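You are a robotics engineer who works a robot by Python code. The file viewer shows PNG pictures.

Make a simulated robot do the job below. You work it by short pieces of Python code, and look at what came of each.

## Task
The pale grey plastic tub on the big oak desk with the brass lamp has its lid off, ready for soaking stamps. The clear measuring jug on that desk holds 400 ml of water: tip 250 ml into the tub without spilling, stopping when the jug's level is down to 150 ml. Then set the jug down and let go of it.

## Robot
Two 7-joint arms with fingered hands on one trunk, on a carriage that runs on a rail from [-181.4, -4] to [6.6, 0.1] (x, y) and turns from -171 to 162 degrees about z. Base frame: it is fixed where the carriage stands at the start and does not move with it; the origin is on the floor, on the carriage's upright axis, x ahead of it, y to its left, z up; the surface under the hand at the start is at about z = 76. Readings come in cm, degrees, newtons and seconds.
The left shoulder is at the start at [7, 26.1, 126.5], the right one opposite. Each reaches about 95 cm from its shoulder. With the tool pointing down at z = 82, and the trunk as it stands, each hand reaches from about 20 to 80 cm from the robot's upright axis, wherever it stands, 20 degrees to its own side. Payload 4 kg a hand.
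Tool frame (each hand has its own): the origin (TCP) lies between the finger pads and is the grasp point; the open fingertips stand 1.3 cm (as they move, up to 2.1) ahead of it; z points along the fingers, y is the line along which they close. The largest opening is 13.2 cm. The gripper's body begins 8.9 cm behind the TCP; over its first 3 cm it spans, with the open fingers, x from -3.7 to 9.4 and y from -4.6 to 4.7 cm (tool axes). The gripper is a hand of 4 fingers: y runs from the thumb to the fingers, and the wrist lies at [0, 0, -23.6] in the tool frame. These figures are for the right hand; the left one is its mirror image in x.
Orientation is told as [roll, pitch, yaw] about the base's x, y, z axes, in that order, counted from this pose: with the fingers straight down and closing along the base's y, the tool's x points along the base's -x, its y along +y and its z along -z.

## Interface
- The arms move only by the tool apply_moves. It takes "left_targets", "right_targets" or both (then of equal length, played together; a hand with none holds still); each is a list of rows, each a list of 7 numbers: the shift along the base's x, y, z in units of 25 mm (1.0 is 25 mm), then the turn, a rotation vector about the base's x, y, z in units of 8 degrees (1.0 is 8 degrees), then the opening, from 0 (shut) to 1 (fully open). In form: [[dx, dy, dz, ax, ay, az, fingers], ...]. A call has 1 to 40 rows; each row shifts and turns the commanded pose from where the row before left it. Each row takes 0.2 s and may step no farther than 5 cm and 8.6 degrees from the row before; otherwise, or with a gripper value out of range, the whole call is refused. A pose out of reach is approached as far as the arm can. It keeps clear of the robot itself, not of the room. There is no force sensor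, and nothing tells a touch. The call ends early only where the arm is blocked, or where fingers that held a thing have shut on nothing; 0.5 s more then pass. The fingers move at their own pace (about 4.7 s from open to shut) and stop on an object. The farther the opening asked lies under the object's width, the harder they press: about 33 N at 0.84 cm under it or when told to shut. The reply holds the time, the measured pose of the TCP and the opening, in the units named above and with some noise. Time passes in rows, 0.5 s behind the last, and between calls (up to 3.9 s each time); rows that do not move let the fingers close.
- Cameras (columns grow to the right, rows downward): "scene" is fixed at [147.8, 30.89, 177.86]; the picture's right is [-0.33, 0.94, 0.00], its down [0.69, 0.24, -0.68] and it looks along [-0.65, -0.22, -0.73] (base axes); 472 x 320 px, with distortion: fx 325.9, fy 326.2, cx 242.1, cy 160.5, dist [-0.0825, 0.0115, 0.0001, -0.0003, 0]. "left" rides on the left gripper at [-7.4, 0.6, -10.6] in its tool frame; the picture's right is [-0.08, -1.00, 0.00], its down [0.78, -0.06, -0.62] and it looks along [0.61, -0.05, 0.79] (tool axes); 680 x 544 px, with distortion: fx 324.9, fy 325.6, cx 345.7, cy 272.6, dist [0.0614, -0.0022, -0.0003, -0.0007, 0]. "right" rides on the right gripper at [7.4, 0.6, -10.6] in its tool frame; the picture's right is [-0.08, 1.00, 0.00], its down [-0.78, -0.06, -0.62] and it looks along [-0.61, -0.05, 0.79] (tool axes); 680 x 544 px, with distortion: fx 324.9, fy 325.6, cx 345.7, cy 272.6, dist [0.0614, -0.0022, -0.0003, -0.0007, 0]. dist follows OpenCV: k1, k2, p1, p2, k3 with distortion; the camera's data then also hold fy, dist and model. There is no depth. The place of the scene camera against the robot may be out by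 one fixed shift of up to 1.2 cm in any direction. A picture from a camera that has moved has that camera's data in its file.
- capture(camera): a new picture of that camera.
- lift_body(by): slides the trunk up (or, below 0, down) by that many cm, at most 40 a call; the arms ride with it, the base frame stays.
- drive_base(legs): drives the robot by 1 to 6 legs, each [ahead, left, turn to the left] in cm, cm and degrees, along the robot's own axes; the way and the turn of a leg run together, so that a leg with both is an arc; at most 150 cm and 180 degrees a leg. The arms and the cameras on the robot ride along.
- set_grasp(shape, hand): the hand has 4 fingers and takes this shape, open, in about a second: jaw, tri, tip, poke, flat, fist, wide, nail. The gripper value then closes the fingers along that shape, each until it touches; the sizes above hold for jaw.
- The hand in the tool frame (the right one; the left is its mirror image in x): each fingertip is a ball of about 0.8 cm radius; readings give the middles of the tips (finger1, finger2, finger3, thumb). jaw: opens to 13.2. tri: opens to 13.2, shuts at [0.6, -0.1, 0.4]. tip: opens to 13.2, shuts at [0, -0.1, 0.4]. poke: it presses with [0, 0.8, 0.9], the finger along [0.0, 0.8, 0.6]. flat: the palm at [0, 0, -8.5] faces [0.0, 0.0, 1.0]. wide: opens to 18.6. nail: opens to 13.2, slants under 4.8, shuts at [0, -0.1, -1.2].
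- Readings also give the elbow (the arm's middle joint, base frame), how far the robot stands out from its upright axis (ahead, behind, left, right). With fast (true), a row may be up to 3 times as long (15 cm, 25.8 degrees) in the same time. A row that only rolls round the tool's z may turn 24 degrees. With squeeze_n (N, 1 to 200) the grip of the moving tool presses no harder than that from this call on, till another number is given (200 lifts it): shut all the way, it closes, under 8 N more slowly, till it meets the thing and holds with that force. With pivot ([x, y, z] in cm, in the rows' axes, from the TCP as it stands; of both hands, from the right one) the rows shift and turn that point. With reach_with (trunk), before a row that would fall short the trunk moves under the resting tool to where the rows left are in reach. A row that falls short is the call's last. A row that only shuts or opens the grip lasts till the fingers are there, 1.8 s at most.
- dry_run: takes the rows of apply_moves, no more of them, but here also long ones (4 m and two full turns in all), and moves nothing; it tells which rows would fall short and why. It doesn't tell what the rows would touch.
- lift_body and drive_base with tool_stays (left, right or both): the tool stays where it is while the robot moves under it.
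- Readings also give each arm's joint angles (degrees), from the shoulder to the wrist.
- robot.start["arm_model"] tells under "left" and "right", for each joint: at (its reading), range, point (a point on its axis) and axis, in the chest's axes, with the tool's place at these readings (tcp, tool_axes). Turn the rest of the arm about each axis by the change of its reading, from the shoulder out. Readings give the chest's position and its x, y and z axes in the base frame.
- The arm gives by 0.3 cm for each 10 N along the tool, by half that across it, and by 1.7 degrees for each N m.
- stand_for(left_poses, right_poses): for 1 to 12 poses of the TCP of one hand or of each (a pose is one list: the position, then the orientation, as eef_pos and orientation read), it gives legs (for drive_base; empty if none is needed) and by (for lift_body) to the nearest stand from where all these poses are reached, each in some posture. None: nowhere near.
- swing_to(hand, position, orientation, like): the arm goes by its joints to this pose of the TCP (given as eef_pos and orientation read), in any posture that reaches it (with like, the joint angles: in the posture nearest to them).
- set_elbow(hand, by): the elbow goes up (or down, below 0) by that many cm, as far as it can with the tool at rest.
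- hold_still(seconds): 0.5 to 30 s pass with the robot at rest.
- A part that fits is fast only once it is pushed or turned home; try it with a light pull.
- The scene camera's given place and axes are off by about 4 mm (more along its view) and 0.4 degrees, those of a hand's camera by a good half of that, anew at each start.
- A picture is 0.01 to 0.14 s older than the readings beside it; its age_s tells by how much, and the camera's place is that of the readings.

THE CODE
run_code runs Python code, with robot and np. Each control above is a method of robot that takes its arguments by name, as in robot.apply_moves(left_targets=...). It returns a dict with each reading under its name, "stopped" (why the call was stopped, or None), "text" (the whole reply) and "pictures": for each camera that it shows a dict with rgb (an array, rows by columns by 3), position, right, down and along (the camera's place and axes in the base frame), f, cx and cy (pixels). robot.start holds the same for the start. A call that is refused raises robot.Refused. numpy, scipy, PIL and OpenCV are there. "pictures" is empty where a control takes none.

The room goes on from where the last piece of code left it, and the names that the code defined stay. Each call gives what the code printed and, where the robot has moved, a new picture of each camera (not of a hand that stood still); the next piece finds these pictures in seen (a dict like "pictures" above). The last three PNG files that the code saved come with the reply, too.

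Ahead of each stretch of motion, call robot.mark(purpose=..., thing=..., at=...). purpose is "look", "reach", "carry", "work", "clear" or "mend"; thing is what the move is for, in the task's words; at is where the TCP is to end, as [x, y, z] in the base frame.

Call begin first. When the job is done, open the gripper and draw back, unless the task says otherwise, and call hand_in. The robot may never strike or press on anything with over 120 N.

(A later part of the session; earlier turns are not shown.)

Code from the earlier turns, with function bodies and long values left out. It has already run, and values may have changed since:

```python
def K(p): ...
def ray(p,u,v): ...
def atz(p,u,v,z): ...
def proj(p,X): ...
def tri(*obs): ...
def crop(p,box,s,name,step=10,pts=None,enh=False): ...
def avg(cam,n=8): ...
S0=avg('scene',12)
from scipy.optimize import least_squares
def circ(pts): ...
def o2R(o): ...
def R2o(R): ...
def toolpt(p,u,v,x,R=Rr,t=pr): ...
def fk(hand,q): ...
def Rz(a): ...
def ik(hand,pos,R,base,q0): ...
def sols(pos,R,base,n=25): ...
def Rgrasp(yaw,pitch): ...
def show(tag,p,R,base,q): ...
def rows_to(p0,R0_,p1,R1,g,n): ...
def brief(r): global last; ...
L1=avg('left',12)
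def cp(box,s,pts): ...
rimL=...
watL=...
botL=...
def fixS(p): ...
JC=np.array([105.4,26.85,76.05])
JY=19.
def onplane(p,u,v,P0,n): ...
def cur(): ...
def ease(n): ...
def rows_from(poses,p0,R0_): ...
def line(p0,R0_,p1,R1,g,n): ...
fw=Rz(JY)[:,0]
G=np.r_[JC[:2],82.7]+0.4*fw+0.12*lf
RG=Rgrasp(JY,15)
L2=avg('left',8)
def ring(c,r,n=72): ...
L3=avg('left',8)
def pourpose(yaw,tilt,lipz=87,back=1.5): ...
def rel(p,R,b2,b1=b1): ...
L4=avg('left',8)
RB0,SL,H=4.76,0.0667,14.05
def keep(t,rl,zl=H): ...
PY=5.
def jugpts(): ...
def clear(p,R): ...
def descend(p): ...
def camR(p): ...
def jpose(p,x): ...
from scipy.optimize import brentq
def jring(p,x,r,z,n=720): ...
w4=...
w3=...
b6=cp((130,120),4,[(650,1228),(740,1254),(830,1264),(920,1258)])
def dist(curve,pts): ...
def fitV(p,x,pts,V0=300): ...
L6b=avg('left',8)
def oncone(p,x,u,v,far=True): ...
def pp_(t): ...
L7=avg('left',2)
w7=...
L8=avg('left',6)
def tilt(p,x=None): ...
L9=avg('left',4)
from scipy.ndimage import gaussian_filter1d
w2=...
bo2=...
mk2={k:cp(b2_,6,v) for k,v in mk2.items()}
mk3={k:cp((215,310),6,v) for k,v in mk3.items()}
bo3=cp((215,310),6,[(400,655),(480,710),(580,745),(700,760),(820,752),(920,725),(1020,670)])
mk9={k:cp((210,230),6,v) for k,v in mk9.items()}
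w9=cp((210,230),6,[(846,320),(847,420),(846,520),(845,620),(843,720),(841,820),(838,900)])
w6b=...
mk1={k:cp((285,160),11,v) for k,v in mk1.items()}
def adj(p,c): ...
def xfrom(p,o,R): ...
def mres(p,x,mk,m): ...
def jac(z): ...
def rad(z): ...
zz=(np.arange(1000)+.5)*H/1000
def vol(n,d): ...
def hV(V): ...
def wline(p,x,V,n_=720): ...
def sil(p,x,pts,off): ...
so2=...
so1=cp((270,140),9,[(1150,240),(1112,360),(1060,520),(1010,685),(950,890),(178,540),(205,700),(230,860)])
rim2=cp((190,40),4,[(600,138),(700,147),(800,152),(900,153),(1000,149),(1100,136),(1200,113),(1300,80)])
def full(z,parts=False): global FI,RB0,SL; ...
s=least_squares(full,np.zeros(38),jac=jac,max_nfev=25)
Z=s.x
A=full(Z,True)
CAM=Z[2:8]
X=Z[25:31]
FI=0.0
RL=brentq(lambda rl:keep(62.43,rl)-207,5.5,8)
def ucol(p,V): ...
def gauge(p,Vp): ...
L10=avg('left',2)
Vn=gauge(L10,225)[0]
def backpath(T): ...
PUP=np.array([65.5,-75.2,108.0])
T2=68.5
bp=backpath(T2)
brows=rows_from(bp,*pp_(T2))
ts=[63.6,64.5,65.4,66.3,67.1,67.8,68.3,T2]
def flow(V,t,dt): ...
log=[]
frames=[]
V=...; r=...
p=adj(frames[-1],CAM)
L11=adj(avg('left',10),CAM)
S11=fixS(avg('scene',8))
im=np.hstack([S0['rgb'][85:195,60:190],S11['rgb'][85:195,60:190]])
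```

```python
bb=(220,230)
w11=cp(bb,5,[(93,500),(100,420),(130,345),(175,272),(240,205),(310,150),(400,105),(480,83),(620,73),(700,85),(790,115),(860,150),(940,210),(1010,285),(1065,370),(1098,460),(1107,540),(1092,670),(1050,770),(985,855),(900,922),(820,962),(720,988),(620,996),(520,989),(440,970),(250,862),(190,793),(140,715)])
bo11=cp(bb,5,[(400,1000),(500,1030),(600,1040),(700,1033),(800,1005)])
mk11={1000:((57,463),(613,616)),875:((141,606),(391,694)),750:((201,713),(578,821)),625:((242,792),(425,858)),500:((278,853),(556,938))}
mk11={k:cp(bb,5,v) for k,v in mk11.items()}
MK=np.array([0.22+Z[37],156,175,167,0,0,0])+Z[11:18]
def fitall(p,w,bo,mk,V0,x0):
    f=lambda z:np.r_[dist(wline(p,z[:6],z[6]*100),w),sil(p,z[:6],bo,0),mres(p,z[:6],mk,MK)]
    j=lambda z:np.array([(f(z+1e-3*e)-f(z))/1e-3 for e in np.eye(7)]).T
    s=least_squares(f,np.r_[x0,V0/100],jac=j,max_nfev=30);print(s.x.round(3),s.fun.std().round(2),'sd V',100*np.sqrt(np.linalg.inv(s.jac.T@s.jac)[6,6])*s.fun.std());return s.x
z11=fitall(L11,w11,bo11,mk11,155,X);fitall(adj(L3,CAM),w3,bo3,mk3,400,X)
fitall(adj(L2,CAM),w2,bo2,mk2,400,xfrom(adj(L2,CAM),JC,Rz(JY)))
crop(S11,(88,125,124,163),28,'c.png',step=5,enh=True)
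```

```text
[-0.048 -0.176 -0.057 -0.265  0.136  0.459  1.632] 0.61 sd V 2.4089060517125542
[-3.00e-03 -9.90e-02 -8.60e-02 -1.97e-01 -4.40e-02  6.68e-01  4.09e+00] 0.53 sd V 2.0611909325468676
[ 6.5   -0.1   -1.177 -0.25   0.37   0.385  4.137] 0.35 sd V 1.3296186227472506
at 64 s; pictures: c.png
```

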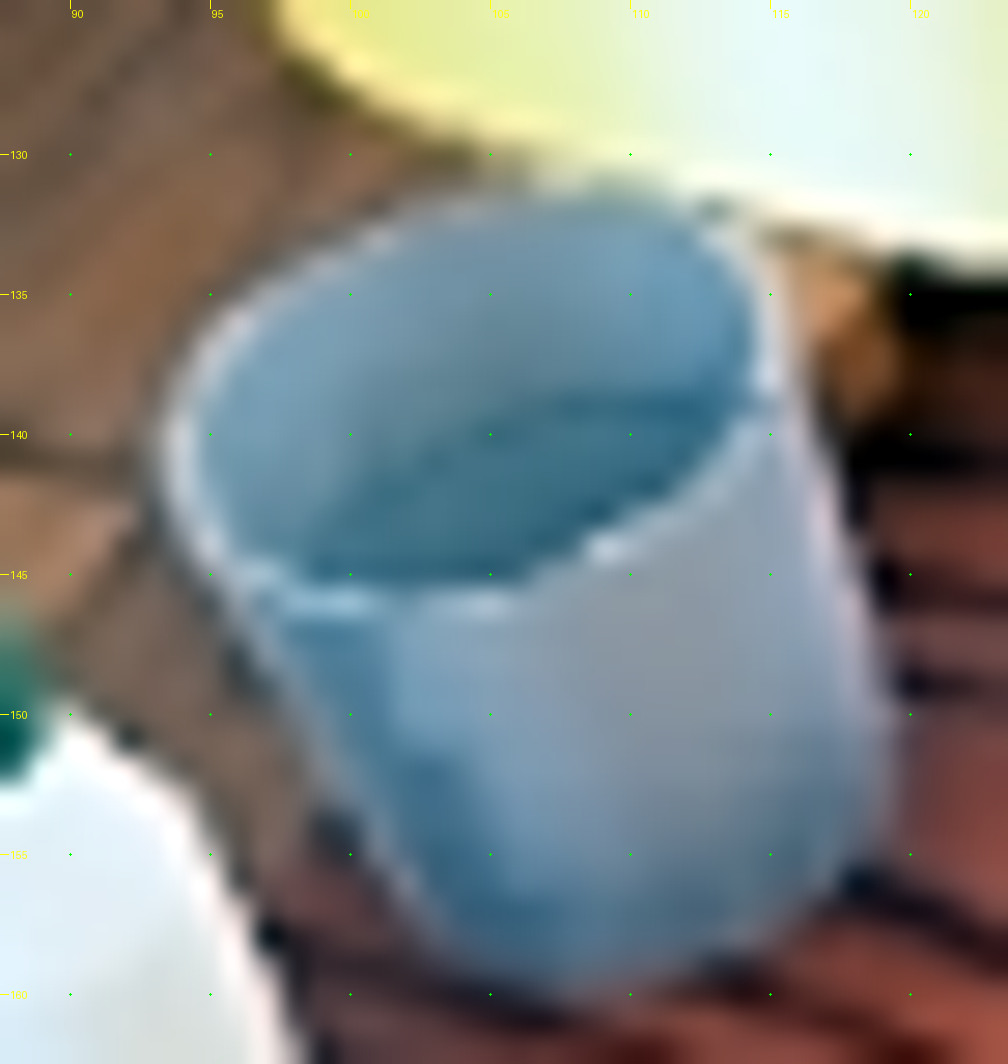

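```python
robot.mark(purpose="carry",thing="clear measuring jug",at=[float(x) for x in G])
r=robot.lift_body(by=18.5);brief(r)
L12=adj(avg('left',4),CAM)
crop(L12,(150,330,290,490),7,'a.png',step=20)
if r['stopped'] is None and r['left_eef_pos'][2]>125:
    x,y,h=r['robot x, y, heading']
    d=Rz(h+34).T@np.array([9.6,0.21,0])/0.942
    r=robot.drive_base(legs=[[float(d[0]),float(d[1]),68.0]]);brief(r)
    if r['stopped'] is None and r['left_eef_pos'][1]>28:
        r=robot.lift_body(by=-18.5);brief(r)
```

```text
{'stopped': None, 'time_s': 66.6, 'left_eef_pos': [65.38, -75.18, 126.38], 'left_orientation': [-0.1, -75.3, -12.9], 'left_gripper_width': 10.48, 'left_joint angles': [19.0, 45.3, 33.3, 82.4, 142.9, 79.3, -38.8], 'left_elbow': [38.42, -37.84, 121.79], 'robot x, y, heading': [-3.75, -0.15, -114.2], 'chest position': [-3.3, -0.14, 144.47]}
{'stopped': None, 'time_s': 70.5, 'left_eef_pos': [101.85, 36.08, 126.4], 'left_orientation': [-0.1, -75.1, 55.2], 'left_gripper_width': 10.54, 'left_joint angles': [19.2, 45.3, 33.2, 82.2, 142.8, 79.2, -38.7], 'left_elbow': [57.14, 24.59, 121.76], 'robot x, y, heading': [6.19, 0.22, -45.9], 'chest position': [6.19, 0.26, 144.44]}
{'stopped': None, 'time_s': 73.3, 'left_eef_pos': [101.7, 35.96, 108.08], 'left_orientation': [-0.2, -75.1, 55.2], 'left_gripper_width': 10.43, 'left_joint angles': [19.1, 45.5, 33.1, 82.2, 143.0, 79.3, -38.6], 'left_elbow': [57.29, 25.03, 103.29], 'robot x, y, heading': [6.19, 0.22, -45.9], 'chest position': [6.16, 0.2, 125.91]}
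at 73 s; pictures: scene, right, left, a.png
```

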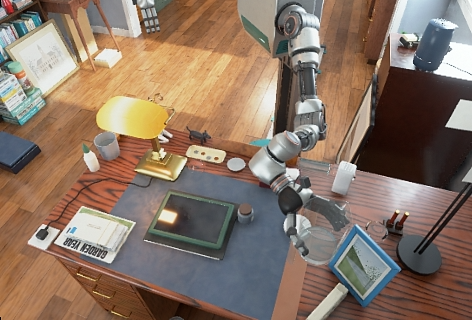

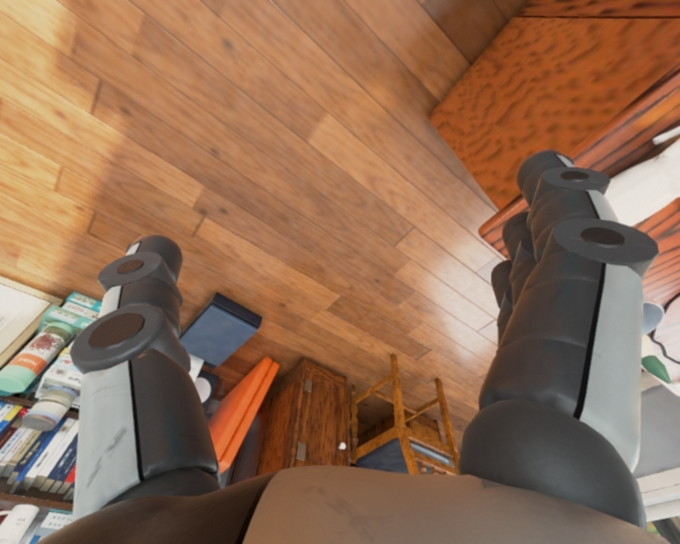

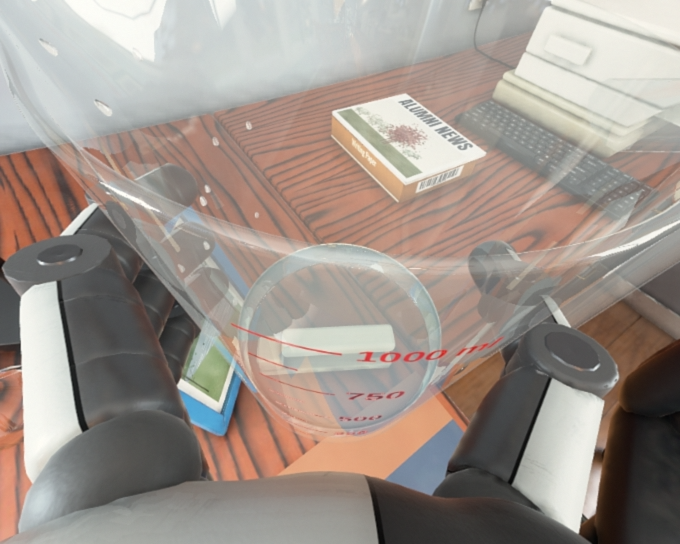

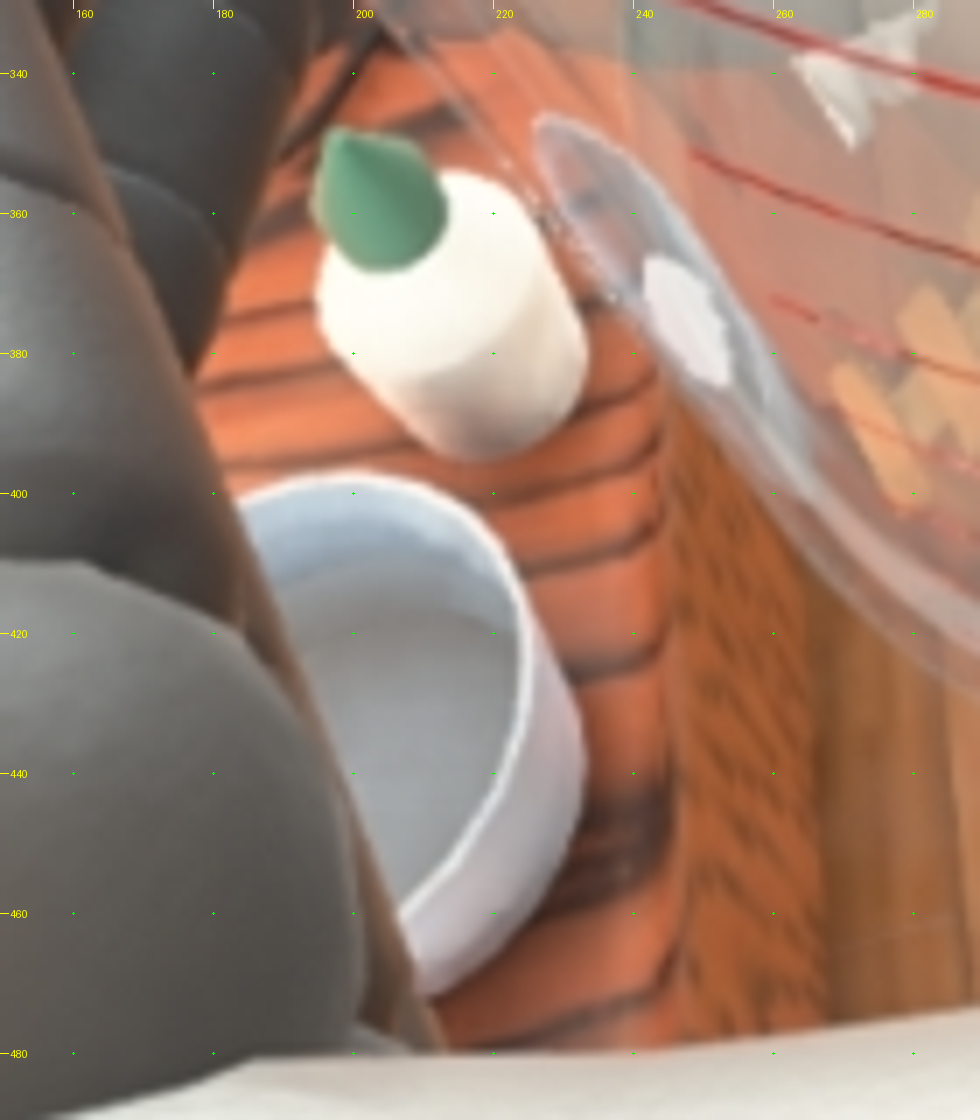

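```python
p,R=cur();GD=G-[0,0,0.05]
n=15;s=1-ease(n);s2=np.clip((s-0.25)/0.75,0,1)**1.4;G1=GD+[0,0,0.4]
down=[(np.r_[G1[:2]+(p-G1)[:2]*b,G1[2]+(p-G1)[2]*a],Rgrasp(JY+(55-JY)*b,15),0) for a,b in zip(s,s2)]+[(GD+[0,0,0.18],RG,0),(GD,RG,0)]
r=robot.apply_moves(left_targets=rows_from(down,p,R));brief(r)
L13=adj(avg('left',4),CAM);o,Rj=jpose(L13,z11[:6]);print(o,Rj[2],jpose(adj(L3,CAM),Z[19:25])[0])
```

```text
{'stopped': None, 'time_s': 77.1, 'left_eef_pos': [105.77, 27.23, 82.65], 'left_orientation': [0.2, -75.4, 19.0], 'left_gripper_width': 10.46, 'left_joint angles': [9.2, 35.9, 32.2, 59.9, 145.6, 26.8, -28.6], 'left_elbow': [51.83, 24.22, 97.48], 'robot x, y, heading': [6.19, 0.22, -45.9], 'chest position': [6.15, 0.16, 125.91]}
[105.43528071  26.99250281  75.88859588] [0.00141964 0.00279407 0.99999509] [105.300466    26.79676071  76.0583776 ]
at 77 s; pictures: scene, left
```

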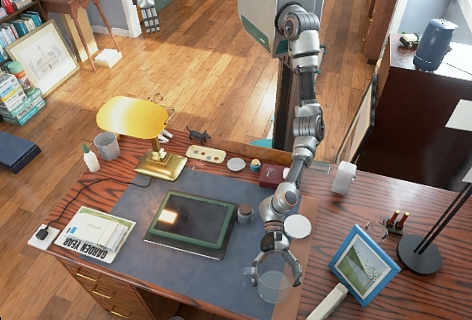

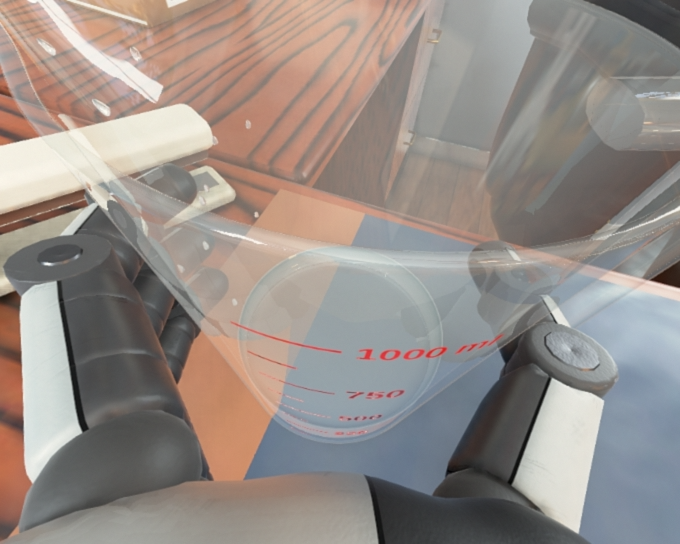

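```python
END=G-17*fw+[0,0,10]
robot.mark(purpose="clear",thing="clear measuring jug",at=[float(x) for x in END])
poses=[(GD,RG,0.965)]*3
for s in ease(11):
    d=17*s;poses.append((GD-d*fw+[0,0,np.interp(d,[0,5,17],[0,0.8,10])],RG,0.965 if d<7 else 1.0))
r=robot.apply_moves(left_targets=rows_from(poses,GD,RG));brief(r)
L14=adj(avg('left',8),CAM);S14=avg('scene',8)
crop(L14,(250,130,430,290),7,'a.png',step=10,enh=True)
crop(np.abs(S14['rgb']-S0['rgb'])*3,(0,0,472,320),3,'b.png',step=0)
```

```text
{'stopped': None, 'time_s': 82.0, 'left_eef_pos': [89.75, 21.49, 92.56], 'left_orientation': [0.6, -75.1, 18.6], 'left_gripper_width': 13.16, 'left_joint angles': [-15.0, 26.3, 36.7, 111.8, 158.5, 56.5, -39.1], 'left_elbow': [38.63, 30.36, 93.72], 'robot x, y, heading': [6.19, 0.22, -45.9], 'chest position': [6.14, 0.16, 125.9]}
at 82 s; pictures: scene, left, a.png, b.png
```

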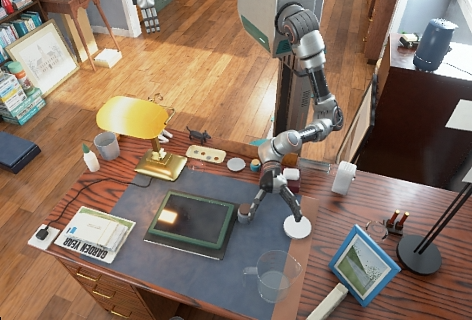

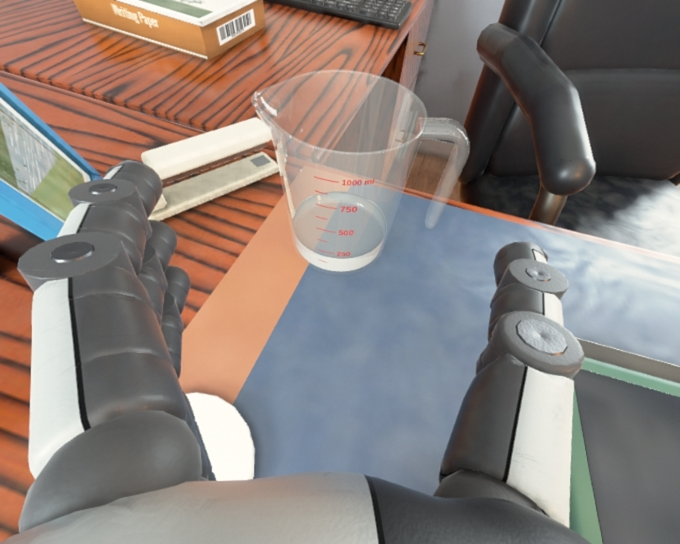

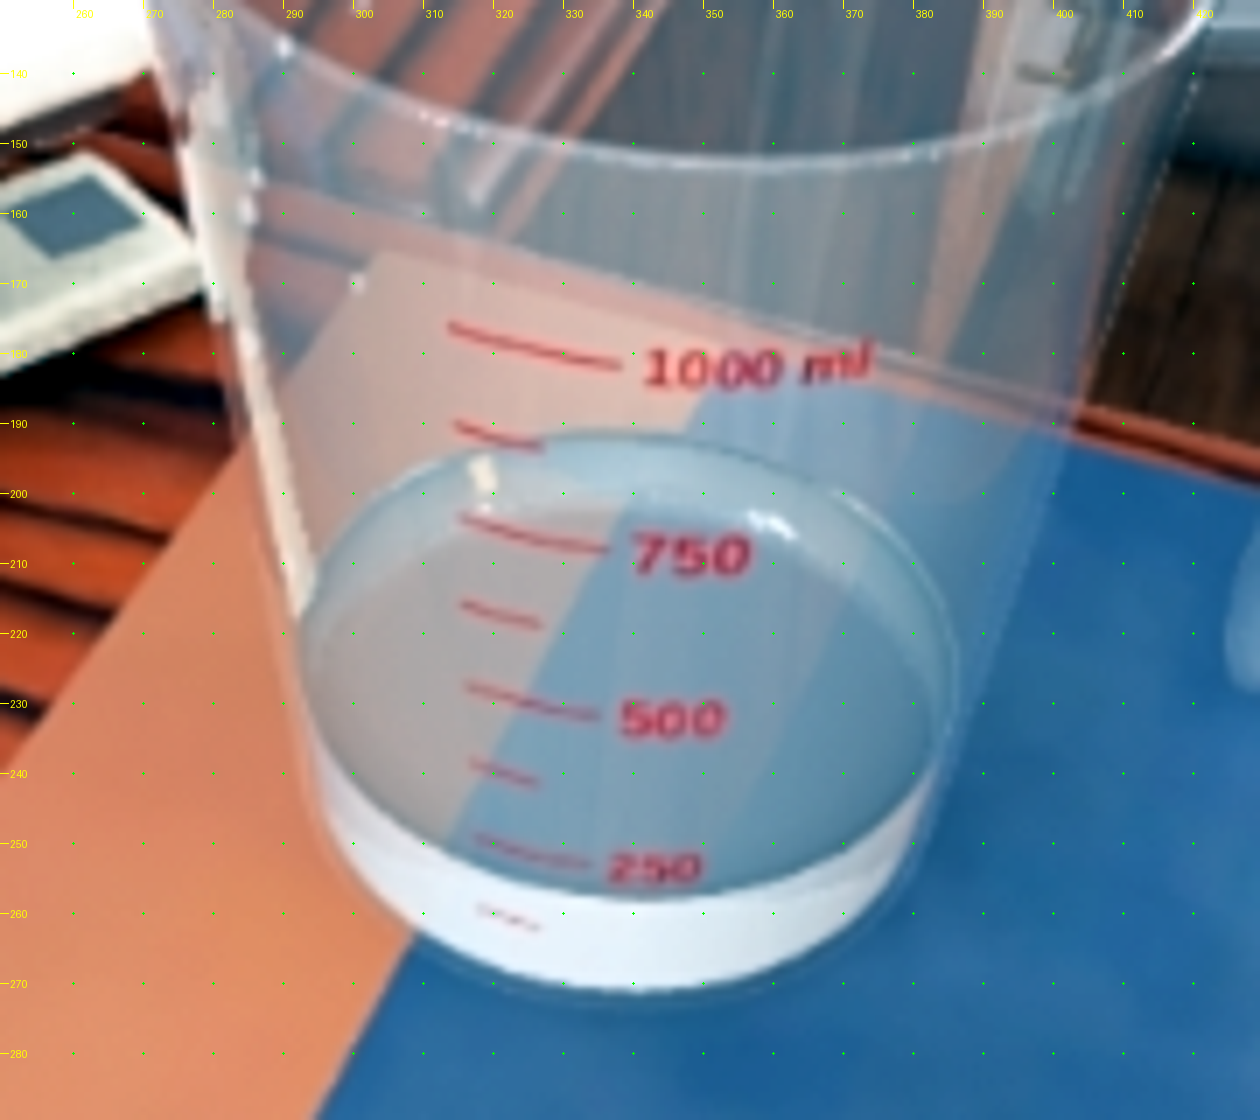

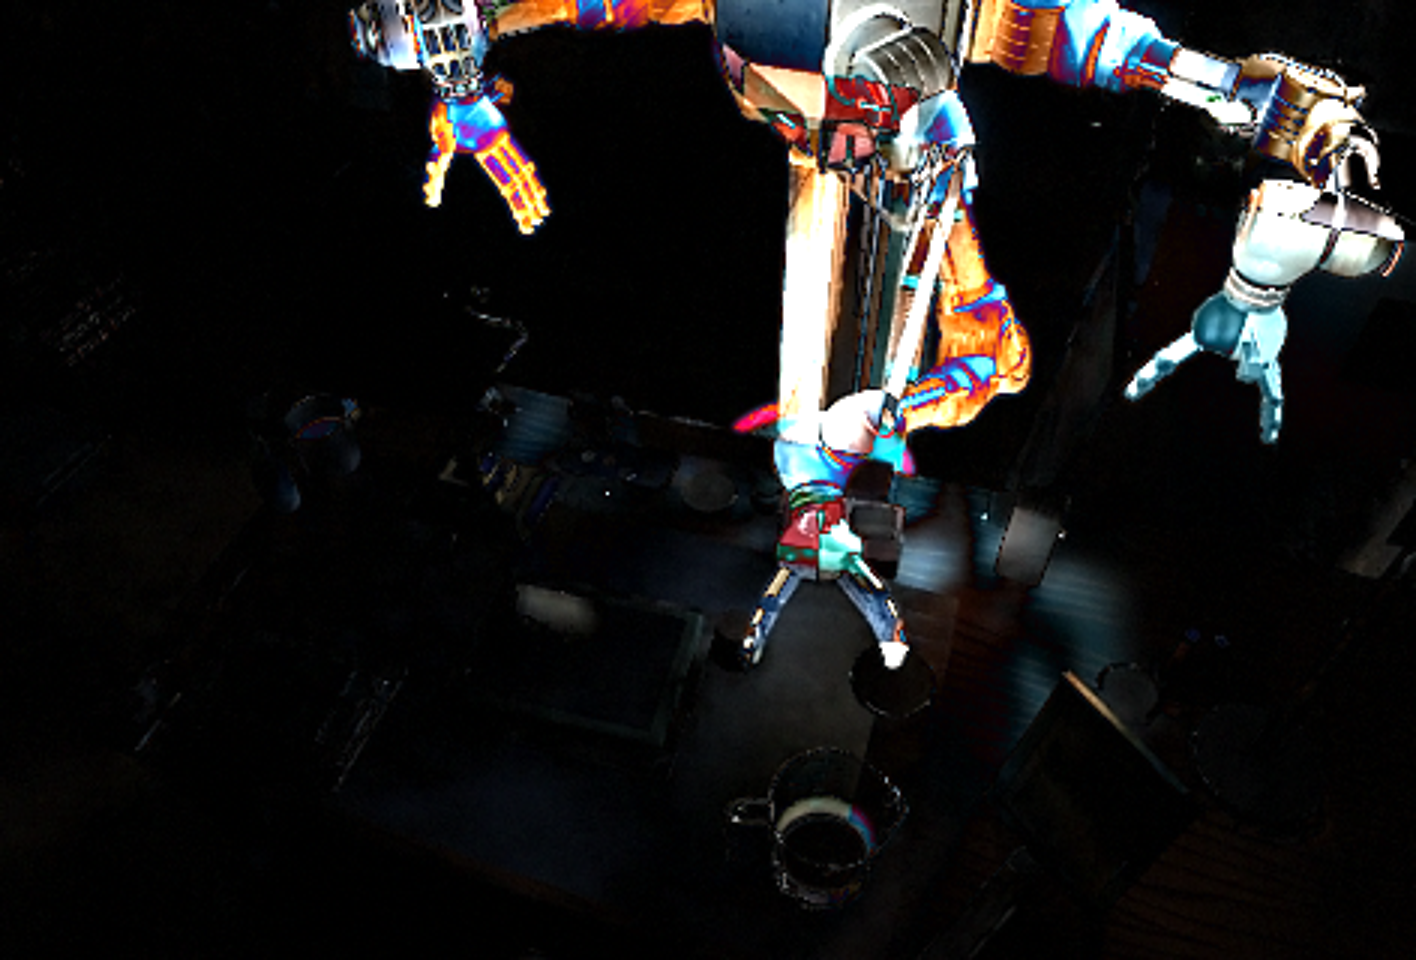

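```python
bb=(250,130)
w14=cp(bb,7,[(300,650),(315,575),(370,503),(450,455),(560,433),(630,430),(720,440),(800,468),(870,510),(925,570),(955,640),(958,700),(935,765),(880,828),(810,870),(730,893),(650,900),(570,893),(490,872),(420,838),(360,792),(320,735)])
bo14=cp(bb,7,[(350,870),(415,930),(490,968),(570,988),(640,992),(720,985),(800,958),(870,908)])
mk14={1000:((446,326),(622,367)),875:((453,425),(545,448)),750:((458,517),(610,551)),625:((459,604),(542,624)),500:((464,685),(602,718)),375:((468,762),(540,783)),250:((472,836),(592,865)),125:((475,907),(541,928))}
mk14={k:cp(bb,7,v) for k,v in mk14.items()}
fitall(L14,w14,bo14,mk14,155,xfrom(L14,JC,Rz(JY)))
fitall(adj(L1,CAM),watL,botL,mk1,400,xfrom(adj(L1,CAM),JC,Rz(JY)))
```

```text
[ 16.959  -0.202 -10.111  -0.447   0.681   0.339   1.767] 0.23 sd V 1.34508915507099
[ 21.256   0.134 -14.72   -0.343   0.646  -1.017   4.132] 0.26 sd V 1.5684141801105809
at 82 s; pictures: none, as the robot has not moved
```

```python
from scipy.ndimage import map_coordinates
def edges(p,pts,sign):
    pts=np.array(sorted(pts));c=np.polyfit(pts[:,0],pts[:,1],2);out=[]
    g=gaussian_filter1d(p['rgb'][:,:,1],0.8,axis=0,order=1)*sign
    for u in range(int(pts[0,0]),int(pts[-1,0]),2):
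        v=int(round(np.polyval(c,u)));k=v-2+g[v-2:v+3,u].argmax();a,b,d=g[k-1:k+2,u];out.append((u,k+0.5*(a-d)/(a-2*b+d)))
    return out
L15=adj(avg('left',12),CAM)
for p,w,bo,mk,V in ((adj(L1,CAM),watL[15:22],botL[2:9],mk1,400),(adj(L2,CAM),w2[13:19],bo2[2:9],mk2,400),(L14,w14[13:20],bo14[1:],mk14,160),(L15,w14[13:20],bo14[1:],mk14,160)):
    wn,bn=edges(p,w,1),edges(p,bo,-1)
    def f(z):
        x=xfrom(p,JC+z[:3],Rz(JY+z[3]));return np.r_[dist(wline(p,x,z[4]*100),wn),sil(p,x,bn,0),mres(p,x,mk,MK)]
    j=lambda z:np.array([(f(z+1e-3*e)-f(z))/1e-3 for e in np.eye(5)]).T
    s=least_squares(f,[0,0,0,0,V/100],jac=j,loss='soft_l1',f_scale=.3);print(s.x.round(3),s.fun.std().round(2))
```

```text
[-0.055 -0.082 -0.071  0.132  4.105] 0.15
[ 0.036 -0.05  -0.006  0.234  4.084] 0.14
[-0.133  0.046 -0.096  0.742  1.693] 0.13
[-0.132  0.046 -0.097  0.741  1.693] 0.13
at 82 s; pictures: none, as the robot has not moved
```

Request:
hand_in()

```text
Handed in.
```

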